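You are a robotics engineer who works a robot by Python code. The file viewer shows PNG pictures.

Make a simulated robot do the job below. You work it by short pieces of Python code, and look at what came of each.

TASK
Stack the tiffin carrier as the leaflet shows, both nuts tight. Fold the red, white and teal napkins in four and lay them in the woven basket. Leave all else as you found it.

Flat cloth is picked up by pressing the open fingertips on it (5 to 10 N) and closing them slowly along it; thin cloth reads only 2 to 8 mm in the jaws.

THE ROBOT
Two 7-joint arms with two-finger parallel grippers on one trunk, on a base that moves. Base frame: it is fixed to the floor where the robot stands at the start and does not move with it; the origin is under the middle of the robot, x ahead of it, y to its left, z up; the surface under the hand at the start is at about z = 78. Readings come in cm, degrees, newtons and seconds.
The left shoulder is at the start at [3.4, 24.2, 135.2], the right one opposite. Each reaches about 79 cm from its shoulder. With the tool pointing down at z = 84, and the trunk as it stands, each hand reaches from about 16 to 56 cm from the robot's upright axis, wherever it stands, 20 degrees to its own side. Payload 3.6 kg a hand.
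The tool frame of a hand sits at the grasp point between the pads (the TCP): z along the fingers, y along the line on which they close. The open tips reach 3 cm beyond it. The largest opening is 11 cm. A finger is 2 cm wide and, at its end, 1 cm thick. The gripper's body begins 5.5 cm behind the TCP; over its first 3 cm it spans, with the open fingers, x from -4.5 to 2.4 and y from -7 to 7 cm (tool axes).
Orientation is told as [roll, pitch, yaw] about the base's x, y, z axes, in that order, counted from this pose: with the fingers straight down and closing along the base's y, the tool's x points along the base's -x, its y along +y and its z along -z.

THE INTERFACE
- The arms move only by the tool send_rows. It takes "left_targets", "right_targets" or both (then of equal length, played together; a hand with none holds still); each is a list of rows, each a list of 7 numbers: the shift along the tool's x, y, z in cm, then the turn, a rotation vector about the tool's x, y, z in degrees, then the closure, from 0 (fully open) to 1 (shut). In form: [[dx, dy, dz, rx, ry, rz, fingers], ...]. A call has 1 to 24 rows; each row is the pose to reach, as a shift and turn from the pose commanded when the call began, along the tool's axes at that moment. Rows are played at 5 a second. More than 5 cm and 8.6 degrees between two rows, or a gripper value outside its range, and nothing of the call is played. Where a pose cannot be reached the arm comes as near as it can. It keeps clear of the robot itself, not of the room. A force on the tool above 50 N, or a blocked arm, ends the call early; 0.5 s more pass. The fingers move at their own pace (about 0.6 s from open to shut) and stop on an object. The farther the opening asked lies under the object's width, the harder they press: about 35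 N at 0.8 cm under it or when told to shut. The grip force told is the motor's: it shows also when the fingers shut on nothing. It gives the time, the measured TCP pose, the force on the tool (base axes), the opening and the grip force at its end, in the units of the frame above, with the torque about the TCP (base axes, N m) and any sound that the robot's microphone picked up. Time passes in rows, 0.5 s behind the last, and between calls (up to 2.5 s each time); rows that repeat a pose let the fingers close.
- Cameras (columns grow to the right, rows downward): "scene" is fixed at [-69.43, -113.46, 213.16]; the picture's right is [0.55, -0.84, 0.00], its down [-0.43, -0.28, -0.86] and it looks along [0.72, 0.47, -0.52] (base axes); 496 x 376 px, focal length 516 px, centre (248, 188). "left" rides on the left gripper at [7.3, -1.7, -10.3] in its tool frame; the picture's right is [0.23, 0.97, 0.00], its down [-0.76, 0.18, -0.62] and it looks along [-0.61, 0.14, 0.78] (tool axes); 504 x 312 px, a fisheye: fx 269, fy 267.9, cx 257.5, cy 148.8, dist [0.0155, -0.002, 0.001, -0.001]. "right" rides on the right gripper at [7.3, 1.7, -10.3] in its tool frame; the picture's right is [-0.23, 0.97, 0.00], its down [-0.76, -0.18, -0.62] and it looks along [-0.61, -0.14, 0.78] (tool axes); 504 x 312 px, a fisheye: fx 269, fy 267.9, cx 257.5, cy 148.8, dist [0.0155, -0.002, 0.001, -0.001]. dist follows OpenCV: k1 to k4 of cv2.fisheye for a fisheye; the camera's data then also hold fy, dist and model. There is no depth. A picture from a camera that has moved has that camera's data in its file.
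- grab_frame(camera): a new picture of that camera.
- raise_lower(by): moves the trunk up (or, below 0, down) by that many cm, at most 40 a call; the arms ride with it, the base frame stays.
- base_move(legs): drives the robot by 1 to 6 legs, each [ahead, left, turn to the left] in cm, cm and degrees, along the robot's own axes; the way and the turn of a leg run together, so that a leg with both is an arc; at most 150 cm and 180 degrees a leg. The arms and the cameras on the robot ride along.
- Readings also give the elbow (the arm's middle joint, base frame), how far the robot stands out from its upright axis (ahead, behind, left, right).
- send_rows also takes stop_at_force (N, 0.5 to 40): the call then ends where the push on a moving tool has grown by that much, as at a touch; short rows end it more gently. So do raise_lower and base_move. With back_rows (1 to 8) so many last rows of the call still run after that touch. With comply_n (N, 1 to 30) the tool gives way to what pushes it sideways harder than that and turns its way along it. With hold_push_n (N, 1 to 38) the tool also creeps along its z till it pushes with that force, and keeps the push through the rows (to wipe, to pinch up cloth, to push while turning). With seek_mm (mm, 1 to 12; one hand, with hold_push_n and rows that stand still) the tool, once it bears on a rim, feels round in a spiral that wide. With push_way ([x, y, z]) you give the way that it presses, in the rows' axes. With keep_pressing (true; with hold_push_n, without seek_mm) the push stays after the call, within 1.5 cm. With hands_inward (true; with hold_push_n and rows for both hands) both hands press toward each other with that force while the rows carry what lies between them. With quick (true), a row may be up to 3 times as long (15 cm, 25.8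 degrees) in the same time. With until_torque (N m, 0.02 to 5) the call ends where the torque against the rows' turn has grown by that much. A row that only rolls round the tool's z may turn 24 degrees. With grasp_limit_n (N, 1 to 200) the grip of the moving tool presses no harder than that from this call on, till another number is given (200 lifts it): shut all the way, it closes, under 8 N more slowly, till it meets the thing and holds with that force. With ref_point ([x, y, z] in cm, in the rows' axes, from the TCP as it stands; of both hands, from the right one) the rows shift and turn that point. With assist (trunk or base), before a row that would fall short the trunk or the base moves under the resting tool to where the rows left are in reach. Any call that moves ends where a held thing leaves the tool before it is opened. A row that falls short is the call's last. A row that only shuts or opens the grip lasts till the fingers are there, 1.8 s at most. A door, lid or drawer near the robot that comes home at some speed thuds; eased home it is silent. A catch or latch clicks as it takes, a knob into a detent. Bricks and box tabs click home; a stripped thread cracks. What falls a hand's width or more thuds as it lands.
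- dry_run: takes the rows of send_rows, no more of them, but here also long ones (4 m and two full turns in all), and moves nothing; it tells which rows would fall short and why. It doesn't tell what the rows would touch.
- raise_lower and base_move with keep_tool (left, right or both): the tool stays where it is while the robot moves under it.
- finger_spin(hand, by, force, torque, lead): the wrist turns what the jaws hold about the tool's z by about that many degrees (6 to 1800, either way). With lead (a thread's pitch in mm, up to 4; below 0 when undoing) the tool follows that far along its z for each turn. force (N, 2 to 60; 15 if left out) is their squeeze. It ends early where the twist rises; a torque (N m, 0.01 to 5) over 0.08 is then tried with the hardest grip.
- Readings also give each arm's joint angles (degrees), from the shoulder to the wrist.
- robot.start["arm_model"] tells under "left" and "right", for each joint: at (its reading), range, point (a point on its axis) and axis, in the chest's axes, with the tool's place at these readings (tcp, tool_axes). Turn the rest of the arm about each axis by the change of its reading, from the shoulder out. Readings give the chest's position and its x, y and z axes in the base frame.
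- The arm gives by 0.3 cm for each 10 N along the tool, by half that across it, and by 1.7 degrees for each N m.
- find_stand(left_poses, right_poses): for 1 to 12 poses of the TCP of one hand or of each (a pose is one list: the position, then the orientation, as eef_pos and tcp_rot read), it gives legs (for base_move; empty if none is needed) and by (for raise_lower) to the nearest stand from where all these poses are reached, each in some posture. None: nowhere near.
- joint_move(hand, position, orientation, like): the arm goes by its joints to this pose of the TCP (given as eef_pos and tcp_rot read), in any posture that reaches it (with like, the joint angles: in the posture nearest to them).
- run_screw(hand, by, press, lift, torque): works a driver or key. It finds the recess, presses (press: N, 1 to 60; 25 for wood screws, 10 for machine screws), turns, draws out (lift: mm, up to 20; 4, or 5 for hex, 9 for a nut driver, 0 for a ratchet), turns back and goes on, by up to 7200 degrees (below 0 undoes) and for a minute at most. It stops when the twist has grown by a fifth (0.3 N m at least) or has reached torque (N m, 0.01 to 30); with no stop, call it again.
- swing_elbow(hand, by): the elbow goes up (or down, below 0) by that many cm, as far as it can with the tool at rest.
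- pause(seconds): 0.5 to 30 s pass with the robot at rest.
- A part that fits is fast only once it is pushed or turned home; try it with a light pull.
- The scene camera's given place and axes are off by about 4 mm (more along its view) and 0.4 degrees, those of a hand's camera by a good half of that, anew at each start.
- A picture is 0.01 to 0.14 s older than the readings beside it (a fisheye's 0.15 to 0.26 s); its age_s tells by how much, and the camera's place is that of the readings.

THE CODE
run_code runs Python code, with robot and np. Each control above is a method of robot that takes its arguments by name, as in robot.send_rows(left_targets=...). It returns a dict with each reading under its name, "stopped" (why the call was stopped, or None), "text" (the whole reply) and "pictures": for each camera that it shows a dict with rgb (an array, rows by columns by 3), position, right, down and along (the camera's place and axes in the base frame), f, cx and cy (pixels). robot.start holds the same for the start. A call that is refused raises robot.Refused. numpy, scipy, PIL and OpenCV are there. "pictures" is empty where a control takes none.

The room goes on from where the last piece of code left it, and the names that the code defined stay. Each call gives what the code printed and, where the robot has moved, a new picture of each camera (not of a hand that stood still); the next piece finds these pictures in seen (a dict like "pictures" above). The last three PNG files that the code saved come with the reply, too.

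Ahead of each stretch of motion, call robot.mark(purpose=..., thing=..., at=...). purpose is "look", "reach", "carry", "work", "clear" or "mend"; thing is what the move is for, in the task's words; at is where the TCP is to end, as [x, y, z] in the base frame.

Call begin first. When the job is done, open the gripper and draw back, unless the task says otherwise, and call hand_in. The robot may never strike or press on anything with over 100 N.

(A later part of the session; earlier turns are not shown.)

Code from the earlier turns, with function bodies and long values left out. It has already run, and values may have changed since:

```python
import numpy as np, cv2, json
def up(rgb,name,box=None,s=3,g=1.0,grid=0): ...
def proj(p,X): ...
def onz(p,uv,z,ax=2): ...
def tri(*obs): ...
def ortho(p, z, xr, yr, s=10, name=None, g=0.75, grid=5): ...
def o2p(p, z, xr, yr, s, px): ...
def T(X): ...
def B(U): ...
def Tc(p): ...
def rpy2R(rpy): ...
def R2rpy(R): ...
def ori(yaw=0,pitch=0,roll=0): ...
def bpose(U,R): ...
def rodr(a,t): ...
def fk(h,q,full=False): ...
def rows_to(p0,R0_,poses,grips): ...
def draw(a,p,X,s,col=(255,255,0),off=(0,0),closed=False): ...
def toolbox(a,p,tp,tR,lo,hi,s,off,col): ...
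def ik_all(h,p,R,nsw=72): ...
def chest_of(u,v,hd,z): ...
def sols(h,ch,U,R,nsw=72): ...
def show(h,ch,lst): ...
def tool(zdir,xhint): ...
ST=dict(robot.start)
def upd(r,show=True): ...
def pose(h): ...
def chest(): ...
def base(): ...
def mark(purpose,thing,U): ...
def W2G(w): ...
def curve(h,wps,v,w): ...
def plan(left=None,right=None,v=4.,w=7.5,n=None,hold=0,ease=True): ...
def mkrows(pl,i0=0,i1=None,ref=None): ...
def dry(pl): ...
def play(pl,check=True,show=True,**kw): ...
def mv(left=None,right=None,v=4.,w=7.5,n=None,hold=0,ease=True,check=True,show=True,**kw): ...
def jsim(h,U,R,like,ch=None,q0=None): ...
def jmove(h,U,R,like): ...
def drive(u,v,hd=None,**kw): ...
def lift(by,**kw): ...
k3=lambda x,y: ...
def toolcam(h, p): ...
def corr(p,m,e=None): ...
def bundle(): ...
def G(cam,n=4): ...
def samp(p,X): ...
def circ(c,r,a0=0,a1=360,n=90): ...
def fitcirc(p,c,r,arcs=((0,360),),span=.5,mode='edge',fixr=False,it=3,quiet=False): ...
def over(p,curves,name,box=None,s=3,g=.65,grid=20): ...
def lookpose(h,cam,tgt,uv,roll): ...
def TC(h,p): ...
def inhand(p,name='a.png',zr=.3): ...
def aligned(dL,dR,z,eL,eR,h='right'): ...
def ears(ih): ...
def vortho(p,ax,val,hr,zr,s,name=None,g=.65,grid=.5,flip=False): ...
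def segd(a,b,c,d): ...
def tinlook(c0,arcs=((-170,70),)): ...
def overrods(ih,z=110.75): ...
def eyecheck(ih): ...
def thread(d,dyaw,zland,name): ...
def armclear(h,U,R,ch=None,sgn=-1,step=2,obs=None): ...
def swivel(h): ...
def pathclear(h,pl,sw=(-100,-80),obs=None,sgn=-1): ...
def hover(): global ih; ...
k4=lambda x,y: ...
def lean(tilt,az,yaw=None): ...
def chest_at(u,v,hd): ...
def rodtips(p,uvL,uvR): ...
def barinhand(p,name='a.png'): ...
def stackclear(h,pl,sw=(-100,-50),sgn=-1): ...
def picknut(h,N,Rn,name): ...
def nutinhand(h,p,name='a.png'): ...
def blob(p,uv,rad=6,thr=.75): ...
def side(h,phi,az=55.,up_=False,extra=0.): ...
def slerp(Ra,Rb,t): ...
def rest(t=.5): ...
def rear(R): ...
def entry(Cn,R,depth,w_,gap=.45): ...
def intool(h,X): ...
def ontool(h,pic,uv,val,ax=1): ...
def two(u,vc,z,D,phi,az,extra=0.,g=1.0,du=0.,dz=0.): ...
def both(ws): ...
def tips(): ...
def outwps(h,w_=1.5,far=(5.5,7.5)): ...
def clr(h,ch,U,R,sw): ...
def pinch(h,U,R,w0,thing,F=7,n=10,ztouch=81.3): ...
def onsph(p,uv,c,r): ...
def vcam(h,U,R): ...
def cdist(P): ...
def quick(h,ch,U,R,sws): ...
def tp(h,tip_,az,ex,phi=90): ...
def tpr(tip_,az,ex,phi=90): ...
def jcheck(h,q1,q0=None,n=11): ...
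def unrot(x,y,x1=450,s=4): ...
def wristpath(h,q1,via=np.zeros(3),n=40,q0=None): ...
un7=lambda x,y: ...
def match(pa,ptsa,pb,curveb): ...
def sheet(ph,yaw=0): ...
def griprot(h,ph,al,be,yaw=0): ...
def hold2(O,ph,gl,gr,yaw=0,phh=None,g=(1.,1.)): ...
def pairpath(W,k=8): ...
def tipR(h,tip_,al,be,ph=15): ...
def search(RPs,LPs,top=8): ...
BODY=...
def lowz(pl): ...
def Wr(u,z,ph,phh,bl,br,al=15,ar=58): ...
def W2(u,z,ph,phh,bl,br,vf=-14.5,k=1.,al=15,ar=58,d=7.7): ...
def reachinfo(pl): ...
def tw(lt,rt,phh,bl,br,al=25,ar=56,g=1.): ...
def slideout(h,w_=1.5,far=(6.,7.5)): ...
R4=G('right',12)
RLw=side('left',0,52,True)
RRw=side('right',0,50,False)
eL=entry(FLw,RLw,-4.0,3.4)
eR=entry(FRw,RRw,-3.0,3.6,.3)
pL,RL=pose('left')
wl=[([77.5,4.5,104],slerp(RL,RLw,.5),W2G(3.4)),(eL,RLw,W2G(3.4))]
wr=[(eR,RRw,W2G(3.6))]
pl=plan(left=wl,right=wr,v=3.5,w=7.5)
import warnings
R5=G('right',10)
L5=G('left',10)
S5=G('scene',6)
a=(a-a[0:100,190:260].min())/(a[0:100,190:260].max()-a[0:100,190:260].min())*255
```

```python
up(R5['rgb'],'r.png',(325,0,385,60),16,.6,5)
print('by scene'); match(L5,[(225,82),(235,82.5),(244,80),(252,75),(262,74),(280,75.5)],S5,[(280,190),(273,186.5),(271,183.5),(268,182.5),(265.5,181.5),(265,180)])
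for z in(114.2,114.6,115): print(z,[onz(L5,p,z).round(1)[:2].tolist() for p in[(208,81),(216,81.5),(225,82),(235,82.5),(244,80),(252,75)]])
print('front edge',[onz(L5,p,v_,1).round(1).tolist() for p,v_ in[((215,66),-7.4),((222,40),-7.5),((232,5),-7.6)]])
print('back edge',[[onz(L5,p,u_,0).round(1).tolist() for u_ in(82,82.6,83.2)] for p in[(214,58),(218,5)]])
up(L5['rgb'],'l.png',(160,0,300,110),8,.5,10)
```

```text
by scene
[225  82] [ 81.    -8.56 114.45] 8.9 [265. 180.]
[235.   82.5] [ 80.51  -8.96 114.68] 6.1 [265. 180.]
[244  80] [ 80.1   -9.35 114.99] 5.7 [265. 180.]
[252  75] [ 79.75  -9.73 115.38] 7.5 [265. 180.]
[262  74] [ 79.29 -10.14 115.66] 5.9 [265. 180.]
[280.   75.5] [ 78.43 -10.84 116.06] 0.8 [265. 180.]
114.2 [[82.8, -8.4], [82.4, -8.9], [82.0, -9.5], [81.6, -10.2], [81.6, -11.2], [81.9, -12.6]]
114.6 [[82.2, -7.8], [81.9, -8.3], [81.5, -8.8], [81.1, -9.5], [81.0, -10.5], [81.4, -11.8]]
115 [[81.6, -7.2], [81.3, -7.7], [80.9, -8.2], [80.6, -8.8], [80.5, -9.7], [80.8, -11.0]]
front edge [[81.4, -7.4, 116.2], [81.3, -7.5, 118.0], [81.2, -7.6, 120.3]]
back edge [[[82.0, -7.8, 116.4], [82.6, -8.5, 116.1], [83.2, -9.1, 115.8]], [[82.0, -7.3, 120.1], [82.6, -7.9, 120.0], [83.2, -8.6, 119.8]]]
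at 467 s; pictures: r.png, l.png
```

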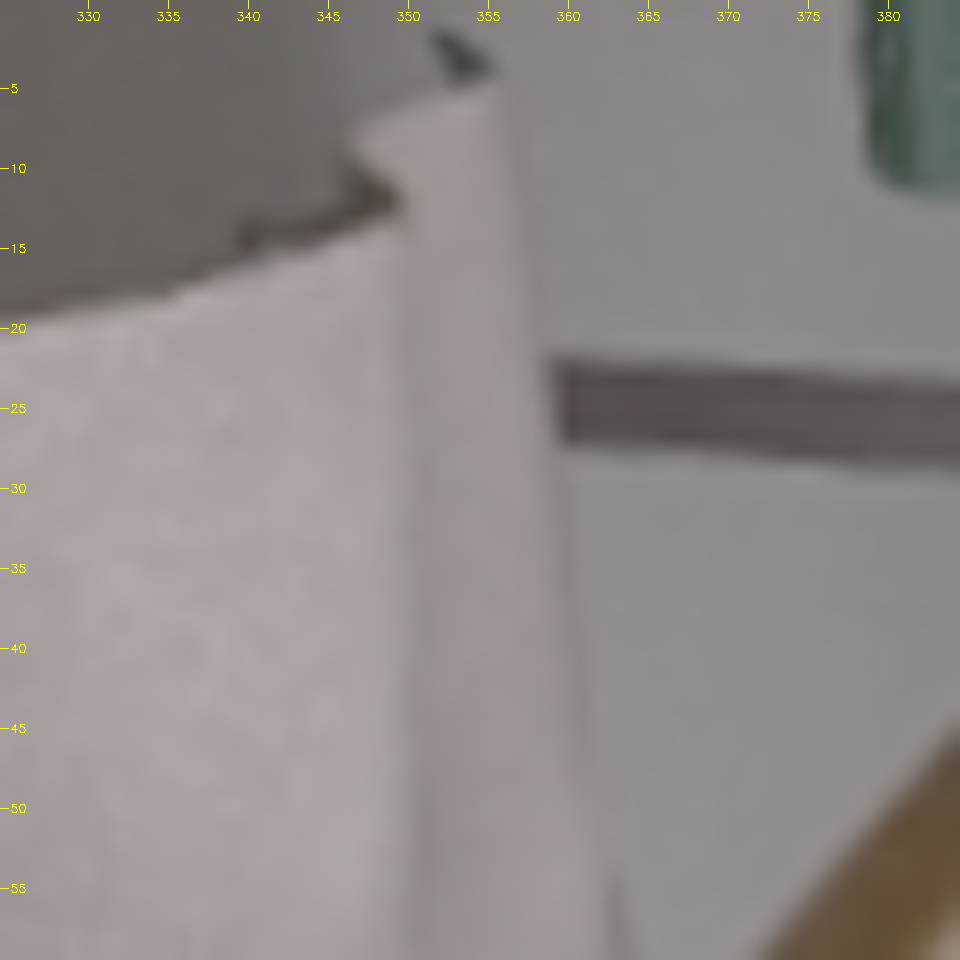

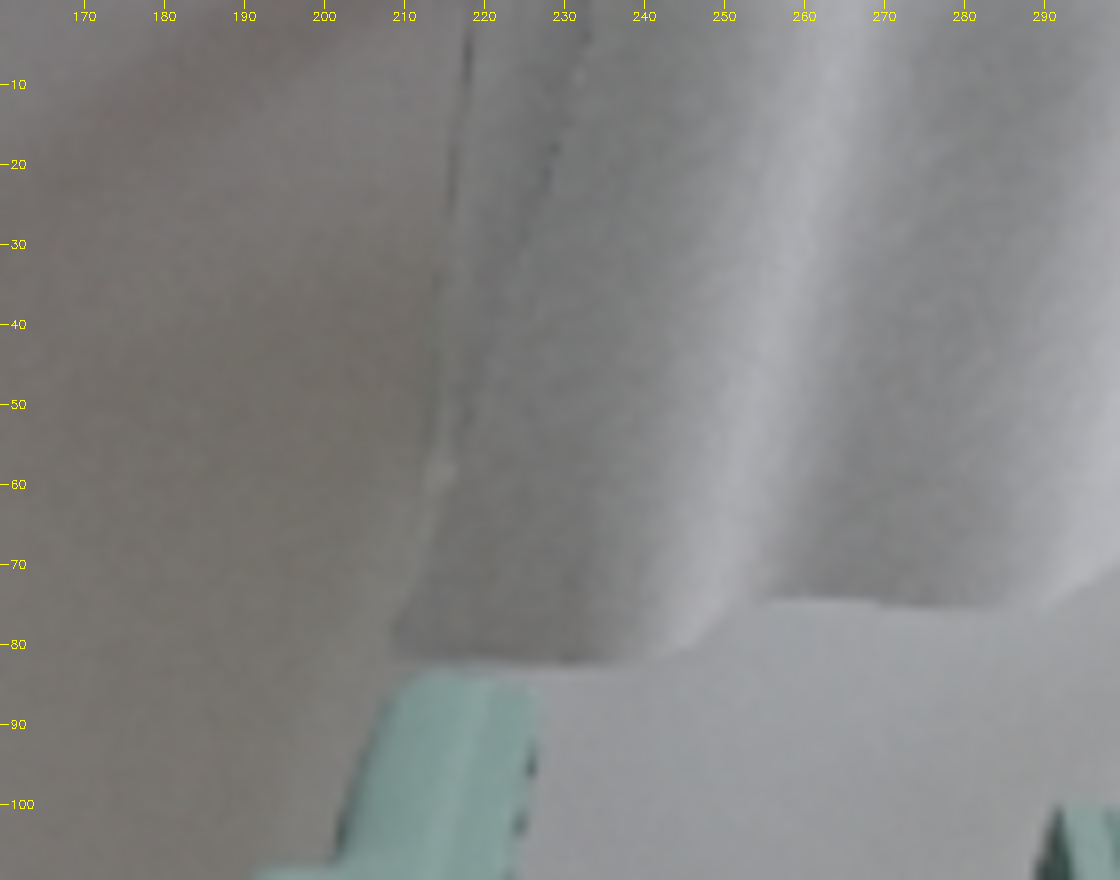

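```python
FLw,e=tri((L5,(208,81)),(R5,(351.5,1.5))); print(FLw,e)
RL2=lean(95,-72,108); f=RL2[:,2]; rr=rear(RL2); print(RL2.round(2))
w_=3.4
def lp(a,b,dz): 
    tip=np.array([FLw[0],FLw[1],0])+a*rr+b*np.array([f[0],f[1],0])-rr*w_/2; tip[2]=FLw[2]+dz; return (tip-3*f,RL2,W2G(w_))
wl=[lp(.45,-1.6,.3),lp(.45,.7,.4),lp(-.4,1.5,.6),lp(-1.2,2.6,.95)]
pR,_=pose('right')
wr=[(pR+RRw@[0,0,2.0],RRw),(pR+RRw@[0,0,3.7],RRw),(pR+RRw@[0,.8,4.5],RRw),(pR+RRw@[0,1.5,5.5],RRw)]
pl0=plan(left=wl[:1],right=wr[:1],v=2,w=6); print(len(pl0['left']),dry(pl0),dry(plan(left=wl,right=wr)))
for U,R,g in wl: Bp=U+BODY@R.T; print(U.round(1),'top',Bp[np.argmax(Bp[:,2])].round(1),'far',Bp[np.argmax(Bp[:,0])].round(1))
for U,R in wr: Bp=U+BODY@R.T; print(U.round(1),'far',Bp[np.argmax(Bp[:,0])].round(1))
mark('reach','white napkin',wl[-1][0])
r=play(pl0,check=False)
R6=G('right',10); L6=G('left',10)
up(R6['rgb'],'r.png',(160,20,340,180),6,.6,10); up(L6['rgb'],'l.png',(160,20,340,180),6,.5,10)
```

```text
[ 81.99  -7.6  114.67] [[-0.1, 1.0], [-0.2, 0.5]]
[[-0.03 -0.95  0.31]
 [ 0.08 -0.31 -0.95]
 [ 1.   -0.    0.09]]
5 every row is in reach every row is in reach
[ 79.4  -3.6 114.7] top [ 79.4   6.1 123.4] far [ 84.4   3.5 111.8]
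[ 80.1  -5.8 114.8] top [ 80.1   4.  123.5] far [ 85.1   1.4 111.9]
[ 79.5  -6.8 115. ] top [ 79.5   2.9 123.7] far [ 84.6   0.3 112.1]
[ 79.1  -8.1 115.4] top [ 79.1   1.7 124.1] far [ 84.1  -0.9 112.5]
[ 76.8 -34.3 115.3] far [ 78.6 -43.  117.7]
[ 77.9 -33.  115.3] far [ 79.7 -41.7 117.7]
[ 77.8 -31.9 115.3] far [ 79.6 -40.6 117.7]
[ 77.9 -30.7 115.3] far [ 79.7 -39.4 117.7]
t=468.4 stopped=None
 l p[ 79.29  -3.67 114.7 ] rpy[-176.7   84.9  -68.7] F[ 3.  -1.2 -1.1] M[-0.17 -0.07 -0.34] w3.54 g0 q[  95   56  -99   91 -140  -33   64] e[ 53  34 119]
 r p[ 76.73 -34.39 115.33] rpy[-103.6  -89.9  153.6] F[-0.   0.5  0.3] M[-0.01 -0.01  0.02] w3.62 g0 q[ 58  23 -22  78 118 -62 -36] e[ 38 -49 103]
 {"left joints allow a turn about the tool's z of": [250.0, -120.0], "right joints allow a turn about the tool's z of": [240.0, -140.0]}
at 468 s; pictures: scene, right, left, r.png, l.png
```

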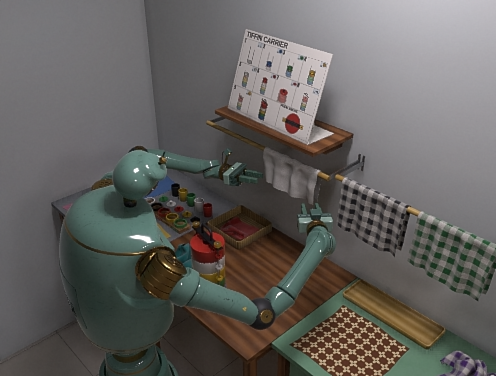

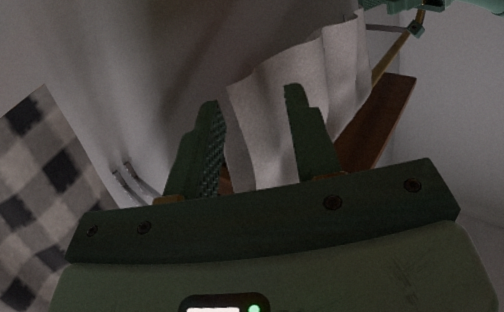

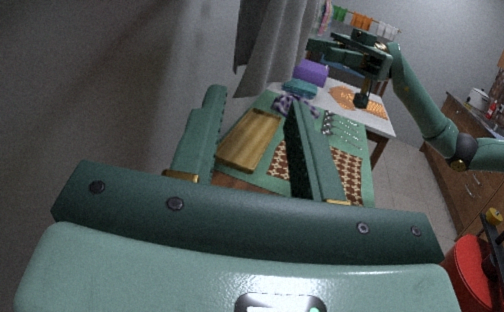

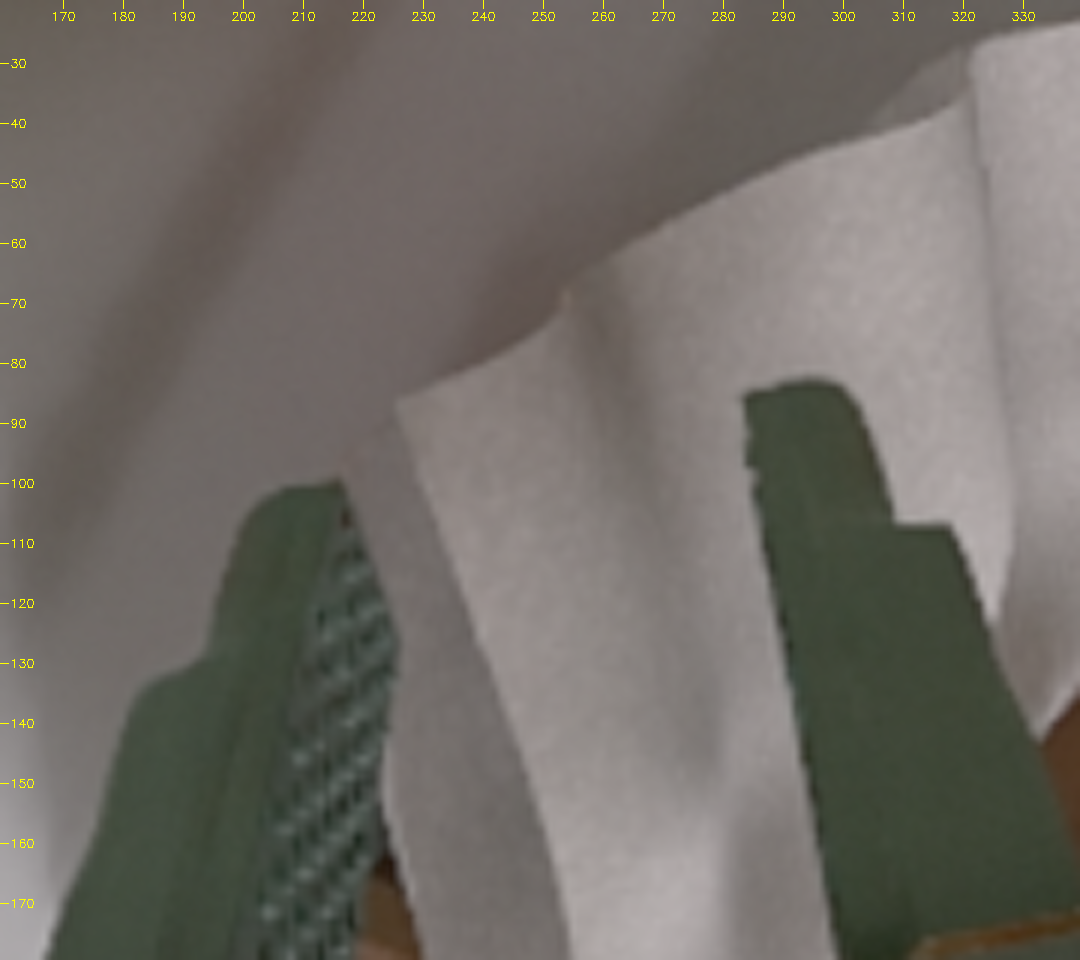

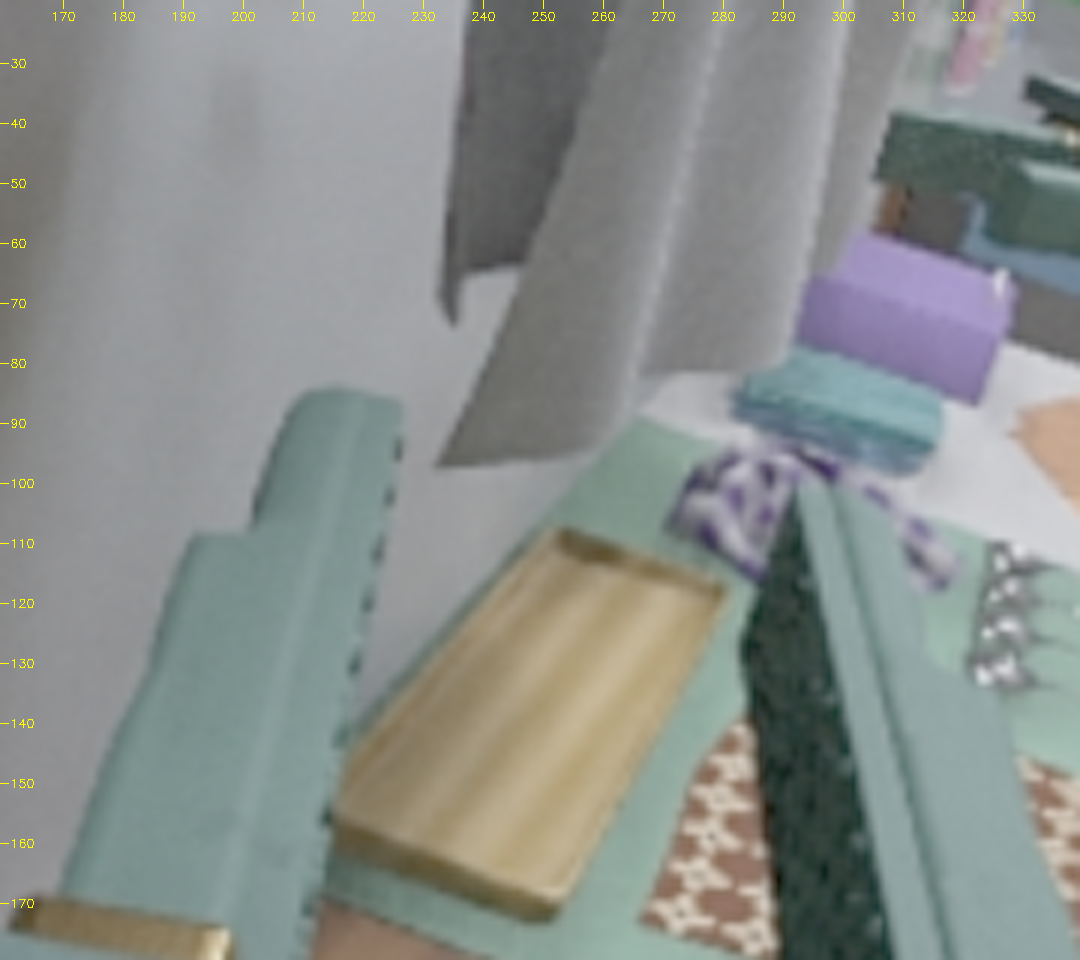

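```python
for n,h,obs in [('FL','left',[(L5,(208,81)),(L6,(232.3,97))]),('BL','left',[(L5,(214,60)),(L6,(235,74))]),('FR','right',[(R6,(225.3,86.3)),(S5,(312.5,204.5))])]:
    X,e=tri(*obs); print(n,X,e,intool(h,X))
print([intool('left',onz(L6,(235,74),z)) for z in(115.5,116,116.5)],[onz(L6,(235,74),z).round(1) for z in(115.5,116,116.5)])
for w in wl: print(intool('left',w[0]+3*f+rr*1.77))
```

```text
FL [ 82.01  -7.62 114.76] [[0.0, -0.3], [0.0, 0.4]] [-0.35 -1.37  4.58]
BL [ 82.33  -8.22 116.08] [[-0.0, 0.2], [-0.0, -0.2]] [ 0.9  -1.49  5.36]
FR [ 80.45 -32.2  114.19] [[-1.1, 0.4], [-0.2, -0.0]] [ 1.14 -1.44  4.07]
[array([ 0.17, -1.47,  7.06]), array([ 0.8 , -1.48,  5.56]), array([ 1.44, -1.5 ,  4.06])] [array([ 82.9,  -9.9, 115.5]), array([ 82.4,  -8.4, 116. ]), array([ 81.9,  -6.9, 116.5])]
[-0.   -1.88  2.99]
[-0.11 -1.88  5.28]
[ 0.02 -1.03  6.09]
[ 0.28 -0.23  7.21]
at 468 s; pictures: none, as the robot has not moved
```

```python
pL,RLn=pose('left')
wl=[(pL+RLn@(np.array(q)-[0,-1.77,3]),RL2,W2G(w_)) for q in[(-.5,-1.8,4.2),(-.5,-1.7,5.3),(-.45,-.7,5.9),(.2,0,6.6),(.6,.2,7.3)]]
pR,_=pose('right')
wr=[(pR+RRw@q,RRw) for q in([0,.05,1.0],[0,.1,1.8],[0,.9,2.6],[0,1.5,3.6])]
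pl=plan(left=wl,right=wr,n=11); print(dry(pl))
mark('reach','white napkin',wl[-1][0])
r=play(pl,check=False)
R7=G('right',8); L7=G('left',8)
up(R7['rgb'],'r.png',(160,20,340,180),6,.6,10); up(L7['rgb'],'l.png',(160,20,340,180),6,.5,10)
```

```text
every row is in reach
t=471.1 stopped=None
 l p[ 78.78  -8.3  115.71] rpy[177.5  85.  -74.6] F[ 3.  -1.4 -1.2] M[-0.18 -0.08 -0.34] w3.54 g0 q[  94   51  -96   93 -139  -25   59] e[ 54  31 118]
 r p[ 77.92 -30.59 115.28] rpy[-104.5  -89.9  154.5] F[0.2 0.4 0.1] M[ 0.04 -0.03  0.06] w3.62 g0 q[ 59  19 -24  78 112 -58 -35] e[ 39 -47 103]
 {"left joints allow a turn about the tool's z of": [250.0, -130.0], "right joints allow a turn about the tool's z of": [240.0, -140.0]}
at 471 s; pictures: scene, right, left, r.png, l.png
```

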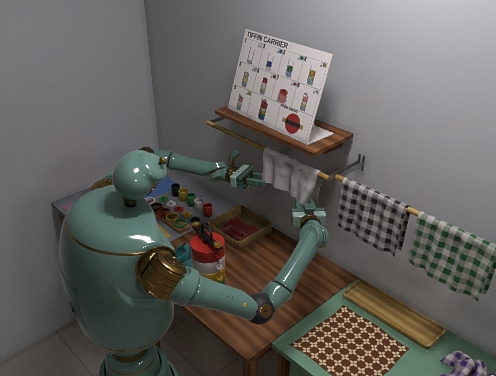

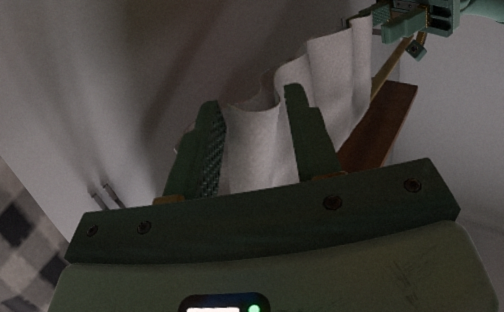

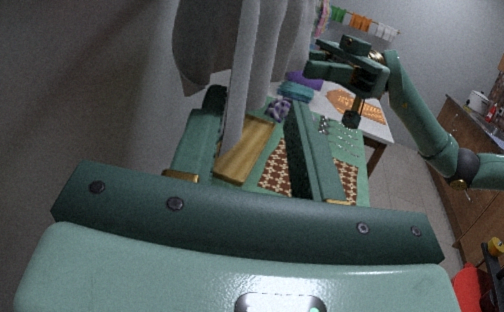

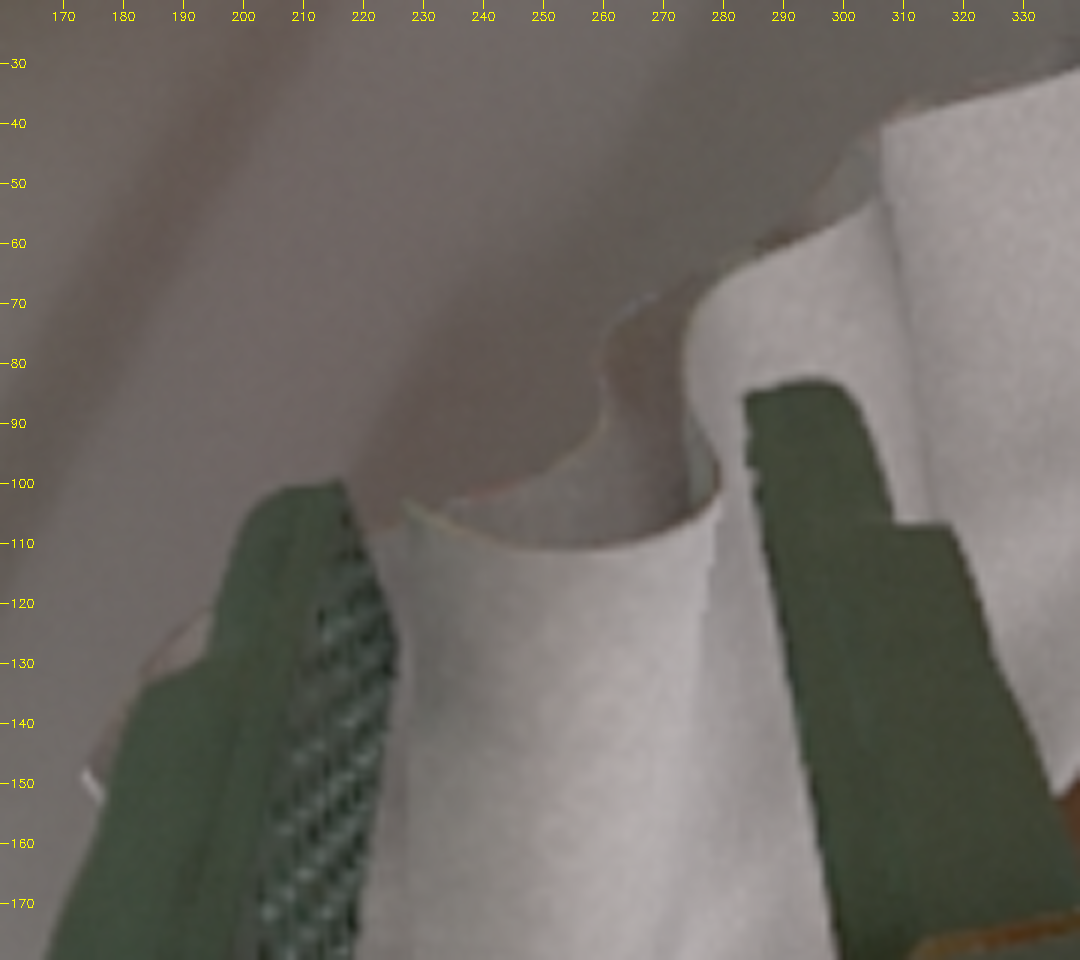

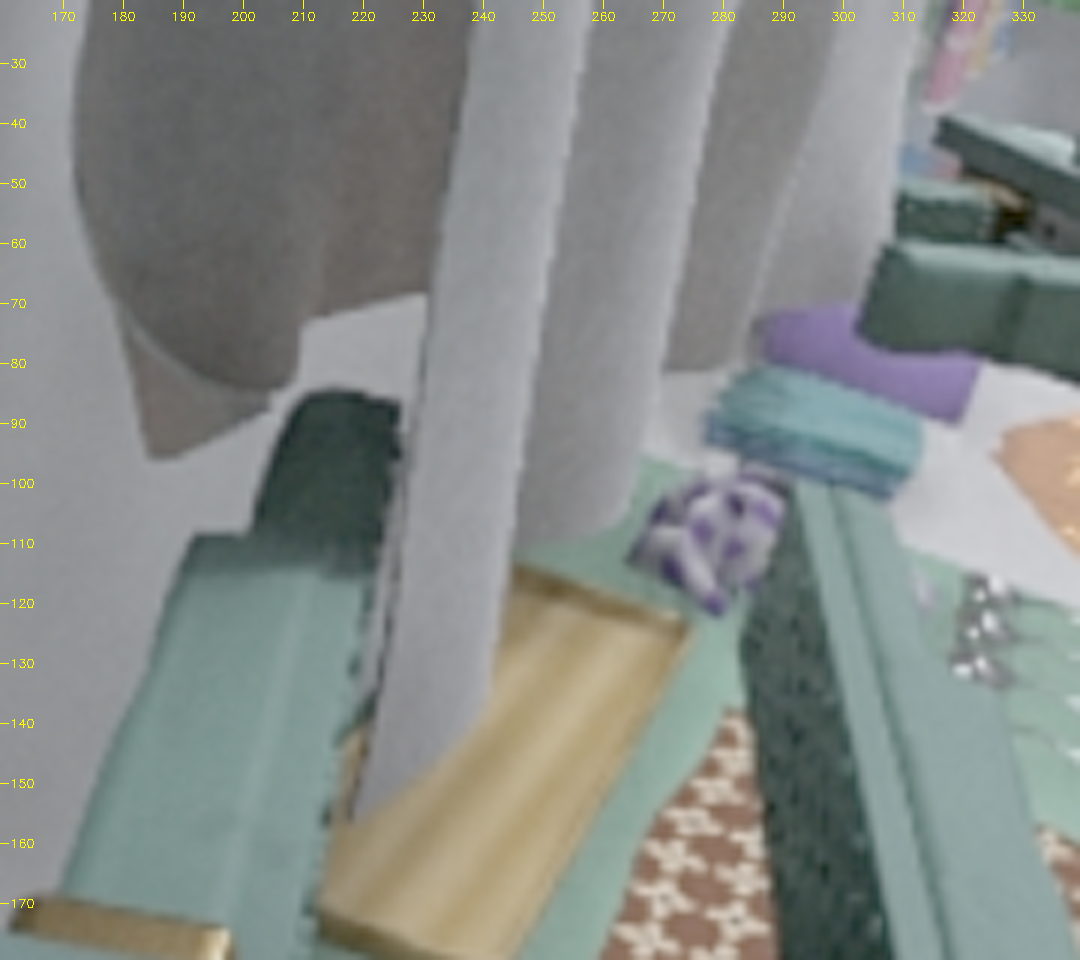

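```python
for x in(1.0,1.3,1.6): print(x,[ontool('right',R7,p,x,0)[1:].tolist() for p in[(227,103),(240,109),(255,111),(270,108),(279,100),(274,82),(280,66),(305,53)]])
S7=G('scene',10); up(S7['rgb'],'s.png',(280,165,335,220),18,.6,5); up(R7['rgb'],'r.png',(190,70,310,200),8,.6,10); up(L7['rgb'],'l.png',(280,20,350,90),14,.6,5)
for q in[(1,-1.8,3),(-1,-1.8,3),(1,1.8,3),(-1,1.8,3)]: print(q,proj(R7,pose('right')[0]+pose('right')[1]@q).round(1))
```

```text
1.0 [[-1.15, 2.17], [-0.4, 1.22], [0.36, 0.72], [1.08, 0.71], [1.55, 1.31], [1.43, 3.5], [1.95, 5.71], [3.79, 7.21]]
1.3 [[-1.01, 1.57], [-0.29, 0.67], [0.43, 0.2], [1.12, 0.19], [1.57, 0.76], [1.45, 2.84], [1.94, 4.95], [3.7, 6.38]]
1.6 [[-0.86, 0.98], [-0.18, 0.12], [0.51, -0.33], [1.16, -0.33], [1.59, 0.21], [1.48, 2.18], [1.94, 4.18], [3.61, 5.54]]
(1, -1.8, 3) [217.3  98.3]
(-1, -1.8, 3) [227.7 127.1]
(1, 1.8, 3) [281.2  84.4]
(-1, 1.8, 3) [287.6 115.1]
at 471 s; pictures: s.png, r.png, l.png
```

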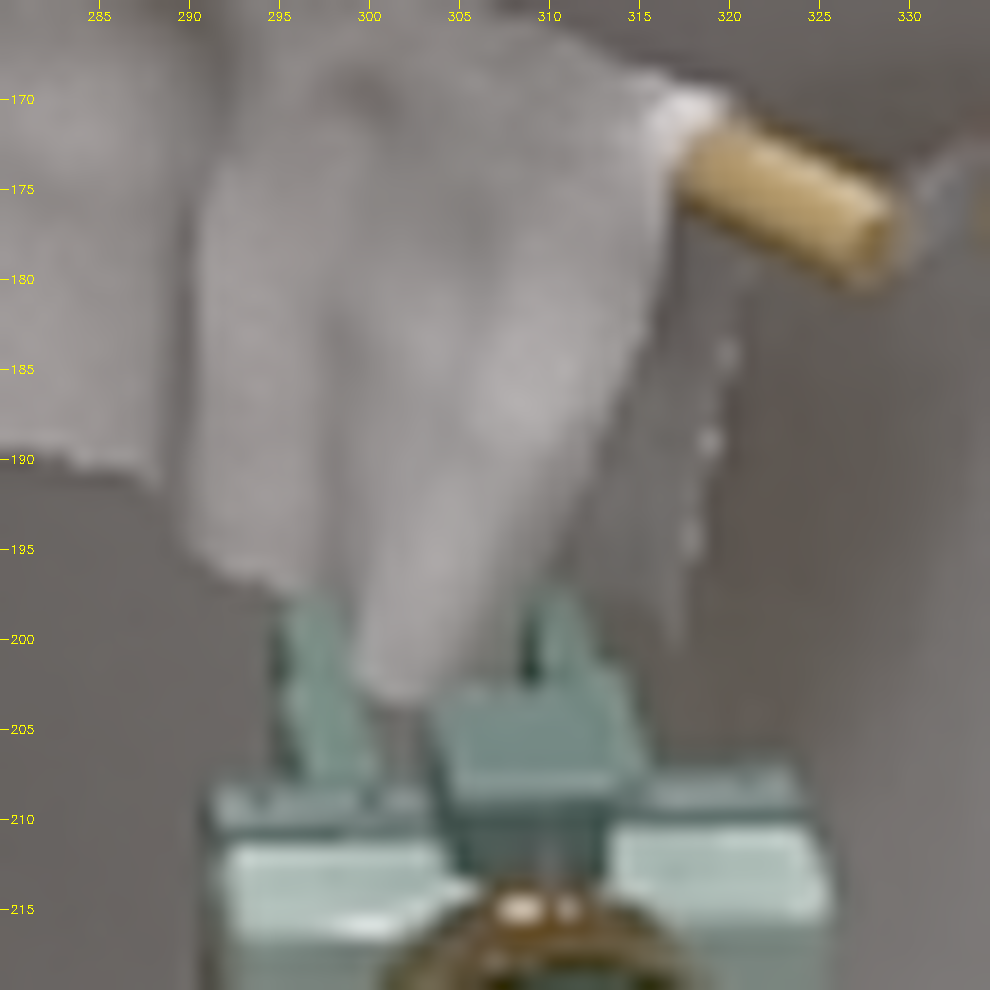

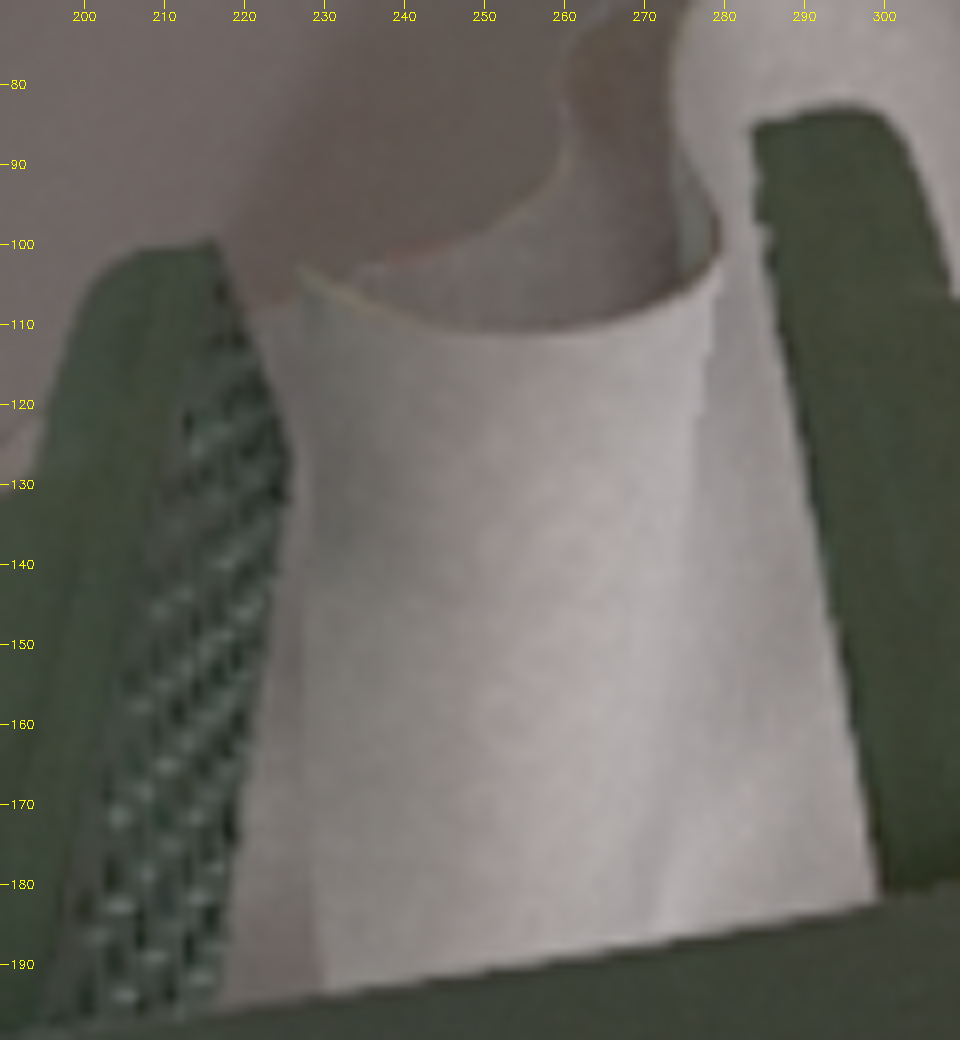

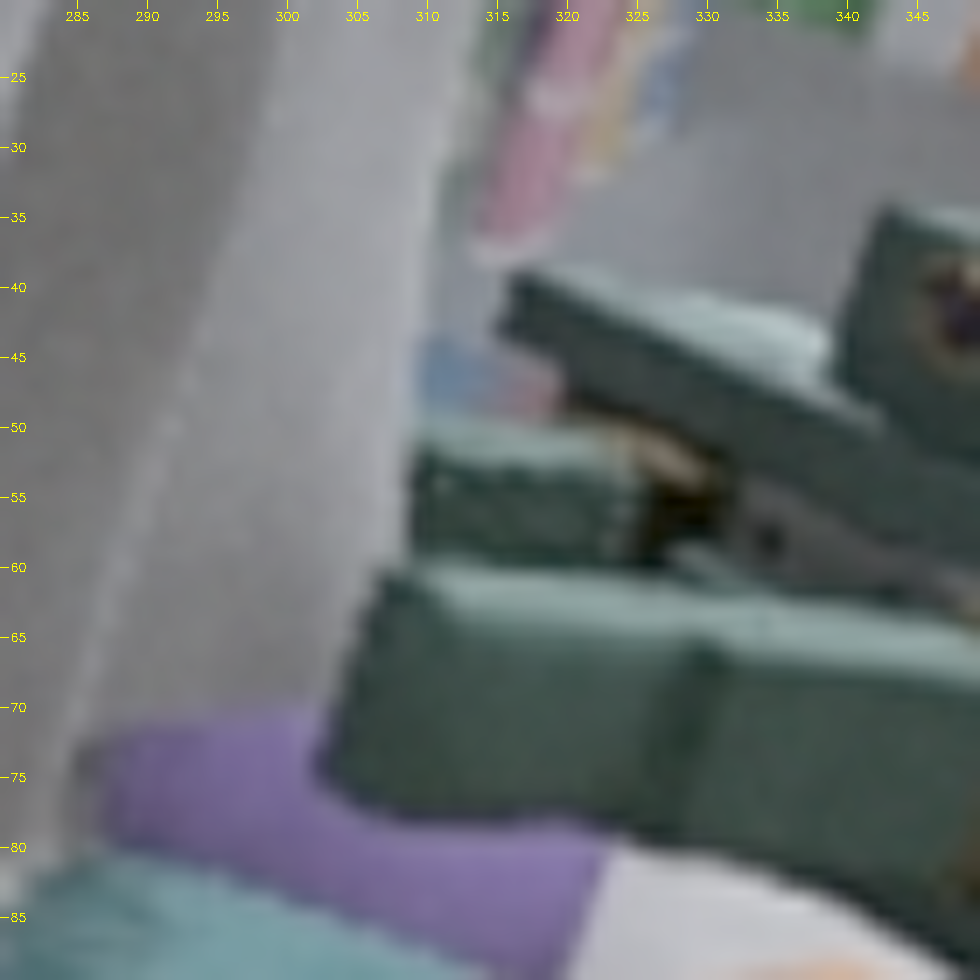

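```python
vc=-16.8; D=19.2
ws=[two(74.5,-19.5,115,17.8,22,58),two(68.5,-18.3,112.5,18.8,55,52),two(66,vc,108.8,D,82,47)]
pl=plan(**both(ws),v=3,w=6); print(len(pl['left']),dry(pl))
stackclear('right',pl,(-80,-10),0); stackclear('left',pl,(50,120),0)
ch=chest()
for h in('left','right'): show(h,ch,[('w%d'%i,w[h][0],w[h][1]) for i,w in enumerate(ws+[two(76,vc,95,D,92,45,8),two(62,vc,79.8,D,90,42)])])
print(swivel('left'),swivel('right'))
```

```text
16 every row is in reach
  arm/wrist/body: 18.1/25.7/22.4 18.6/26.1/21.8 19.0/26.6/21.4 19.3/27.0/21.1 19.5/27.3/20.9 19.6/27.1/20.0 19.6/26.9/19.2 19.5/26.7/18.6 19.4/26.5/18.1 19.2/26.4/17.7 18.9/26.4/17.6 18.5/26.3/17.5 18.0/26.2/17.4 17.5/26.0/17.3 17.0/25.8/17.2 16.7/25.7/17.2
  arm/wrist/body: 20.2/20.6/18.5 19.4/19.0/17.5 18.5/17.7/16.4 17.8/16.7/15.6 17.2/16.0/14.9 17.1/15.9/14.6 17.2/16.0/14.4 17.4/16.1/14.0 17.6/16.4/13.8 17.9/16.8/13.4 18.3/17.2/13.1 18.7/17.7/13.0 19.0/18.2/12.9 19.3/18.5/12.7 19.6/18.9/12.6 19.7/19.0/12.7
w0        | n40 m 27 q[  48   34  -23  117   77  -62 -144] e[ 50  26 101] | n27 m 27 q[  48   34  -23  117 -137   62    2] e[ 50  26 101]
w1        | n37 m 21 q[  46    2    2  123  103 -139  -94] e[49 11 97] | n32 m 21 q[  52   35  -22  123 -140   93   24] e[ 51  27 103]
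w2        | n30 m 28 q[  49   19   -9  116  122 -136  -68] e[ 51  19 100] | n31 m 28 q[  54   35  -23  116 -134  109   31] e[ 52  26 104]
w3        | n34 m 57 q[  55   35  -39   86  107  -87 -103] e[ 52  26 104] | n35 m 58 q[  68   43  -62   86 -103   69   33] e[ 54  28 109]
w4        | n33 m 42 q[  17   19  -16  102   86  -98 -115] e[37 22 91] | n29 m 42 q[  37   44  -54  102 -122   61   32] e[ 45  31 100]
w0        | n39 m 45 q[ 60  22 -22  83 118 -80  -2] e[ 39 -49 104] | n38 m 56 q[ 98  44 -91  83 -30  40 114] e[ 37 -57 120]
w1        | n27 m 45 q[  61   23  -21   93  119 -106   49] e[ 39 -49 105] | n32 m 23 q[ 122   44 -119   93  -29   44  149] e[ 35 -57 129]
w2        | n21 m 32 q[  67   21  -28   86  132 -124   78] e[ 41 -48 107] | n14 m 12 q[ 128   32 -132   86  -26   61  160] e[ 38 -52 132]
w3        | n52 m 34 q[  78   11  -54   37  128 -100   44] e[ 45 -43 111] | n52 m 16 q[  99   11 -126   37  -34   79  156] e[ 47 -43 119]
w4        | n31 m 50 q[ 49  27 -51  74 113 -89  40] e[ 34 -49  99] | n29 m 16 q[  92   26 -131   74  -32   46  154] e[ 42 -51 115]
94.0 -29.999999999999993
at 471 s; pictures: scene
```

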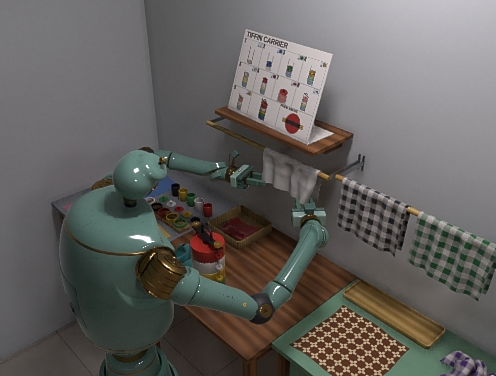

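```python
mark('reach','white napkin',pose('right')[0])
r=mv(left=[(None,None,1.0)],right=[(None,None,1.0)],n=3,hold=2,check=False,grasp_limit_n=200)
pl=plan(**both(ws),v=3,w=6)
if ST['left_grip_width']<1 and ST['right_grip_width']<1:
    mark('carry','white napkin',ws[-1]['right'][0])
    r=play(pl); rest(1.0)
R8=G('right',3);L8=G('left',3);S8=G('scene',5)
up(R8['rgb'],'r.png',None,2,.6,0);up(L8['rgb'],'l.png',None,2,.6,0);up(S8['rgb'],'s.png',(190,130,350,310),6,.7,10)
```

```text
t=477.7 stopped=None
 l p[ 78.76  -8.3  115.71] rpy[176.6  85.1 -75.5] F[ 2.8 -1.1 -1. ] M[-0.15 -0.08 -0.33] w0.18 g35 q[  95   51  -96   93 -139  -25   59] e[ 54  31 118]
 r p[ 77.86 -30.69 115.29] rpy[ 50. -90.   0.] F[0.2 0.5 0.1] M[ 0.02 -0.03  0.04] w1.02 g32 q[ 59  19 -24  78 112 -58 -34] e[ 39 -47 103]
 {"left joints allow a turn about the tool's z of": [250.0, -130.0], "right joints allow a turn about the tool's z of": [240.0, -140.0]}
at 478 s; pictures: scene, right, left, r.png, l.png, s.png
```

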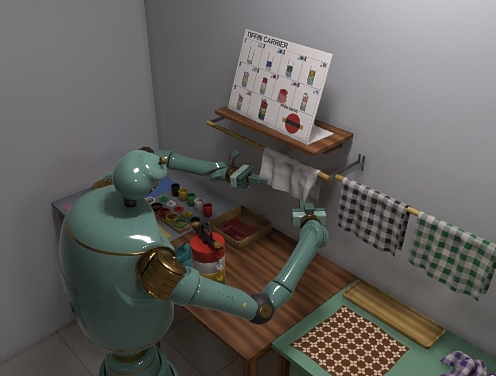

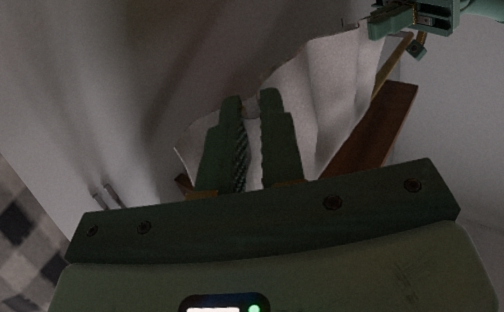

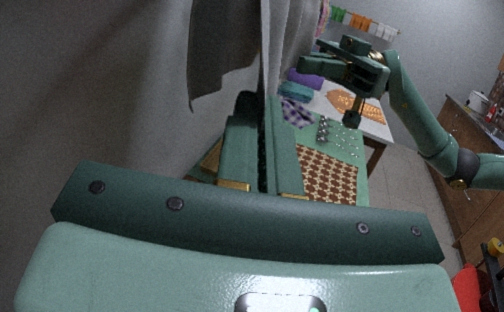

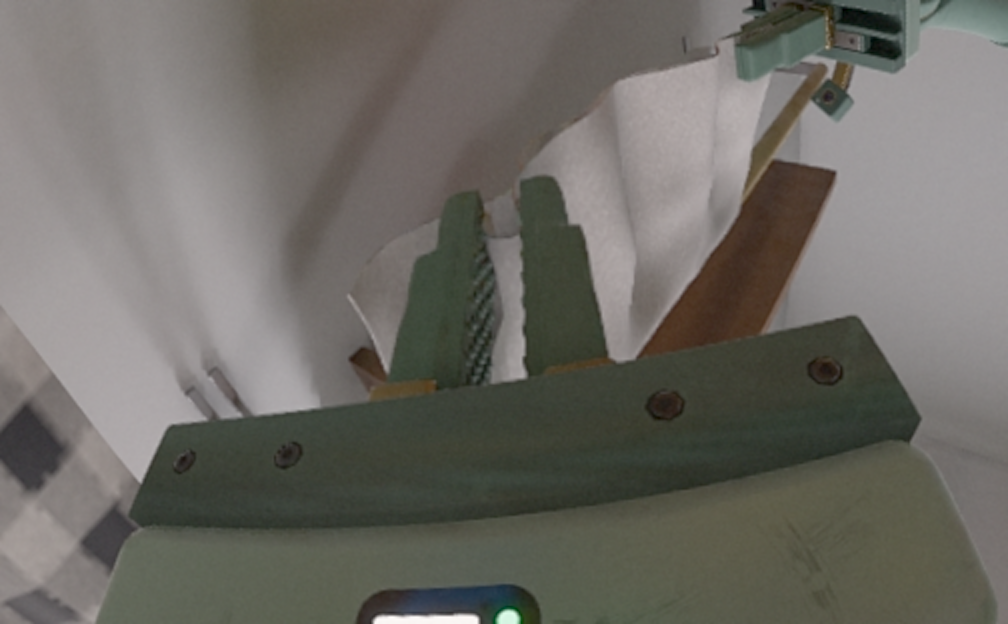

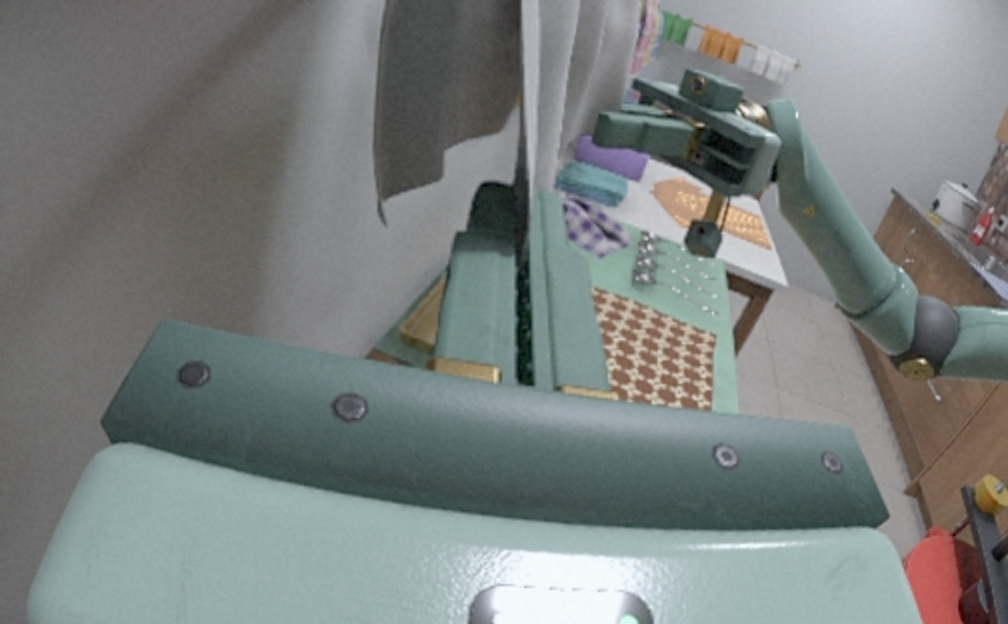

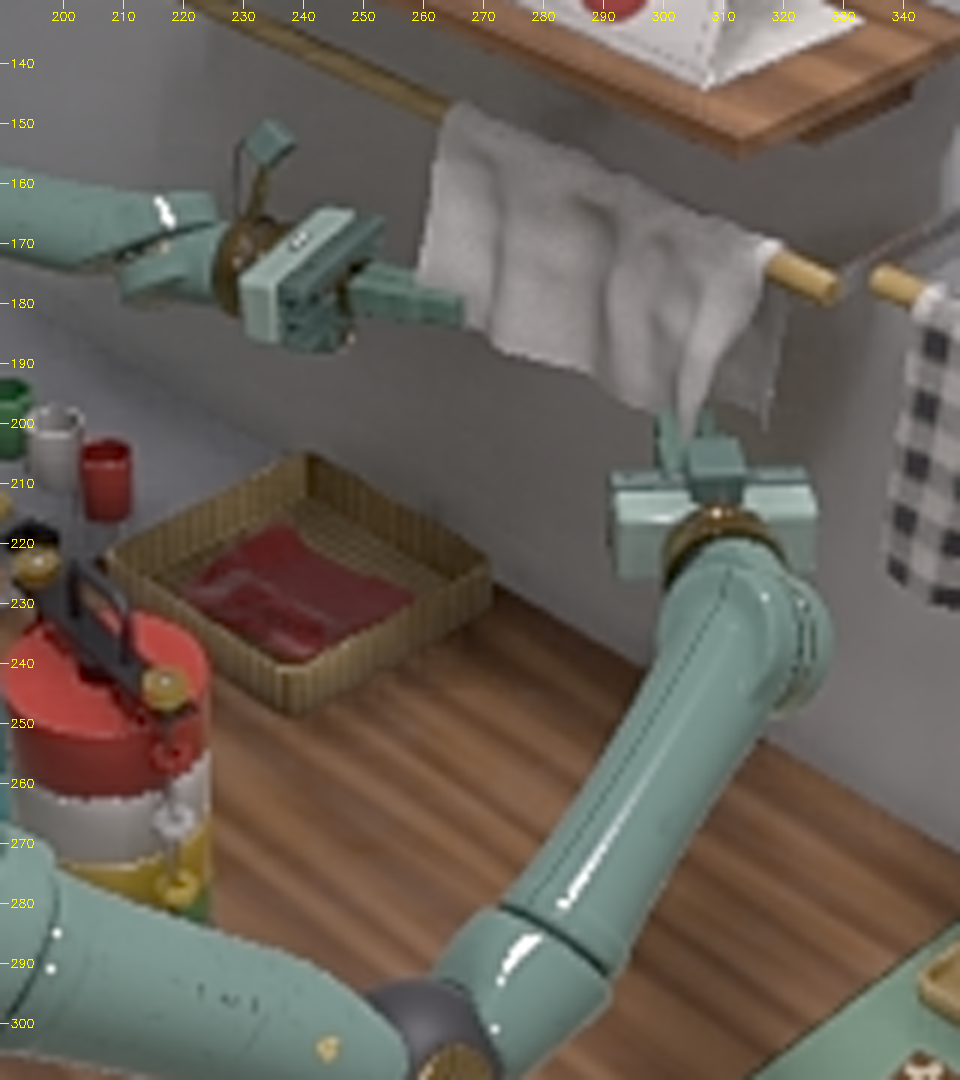

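```python
pl=plan(**both(ws),v=3,w=6)
mark('carry','white napkin',ws[-1]['right'][0])
r=play(pl); rest(1.0)
R8=G('right',3);L8=G('left',3);S8=G('scene',5)
up(R8['rgb'],'r.png',None,2,.6,0);up(L8['rgb'],'l.png',None,2,.6,0);up(S8['rgb'],'s.png',(190,130,350,310),6,.7,10)
```

```text
t=481.8 stopped=None
 l p[ 65.72  -5.08 110.76] rpy[ 47.2   8.2 179.9] F[ 2.1 -2.5 -0.2] M[ 0.02  0.15 -0.21] w0.18 g35 q[103  59 -90 116 -87  55  47] e[ 51  35 122]
 r p[ 65.77 -28.56 110.82] rpy[47.1 -8.2 -0.1] F[ 0.1  1.4 -0.2] M[0.1  0.02 0.04] w1.00 g32 q[ 83  36 -60  86 140 -93  58] e[ 39 -54 115]
 {"left joints allow a turn about the tool's z of": [220.0, -120.0], "right joints allow a turn about the tool's z of": [140.0, -270.0]}
at 485 s; pictures: scene, right, left, r.png, l.png, s.png
```

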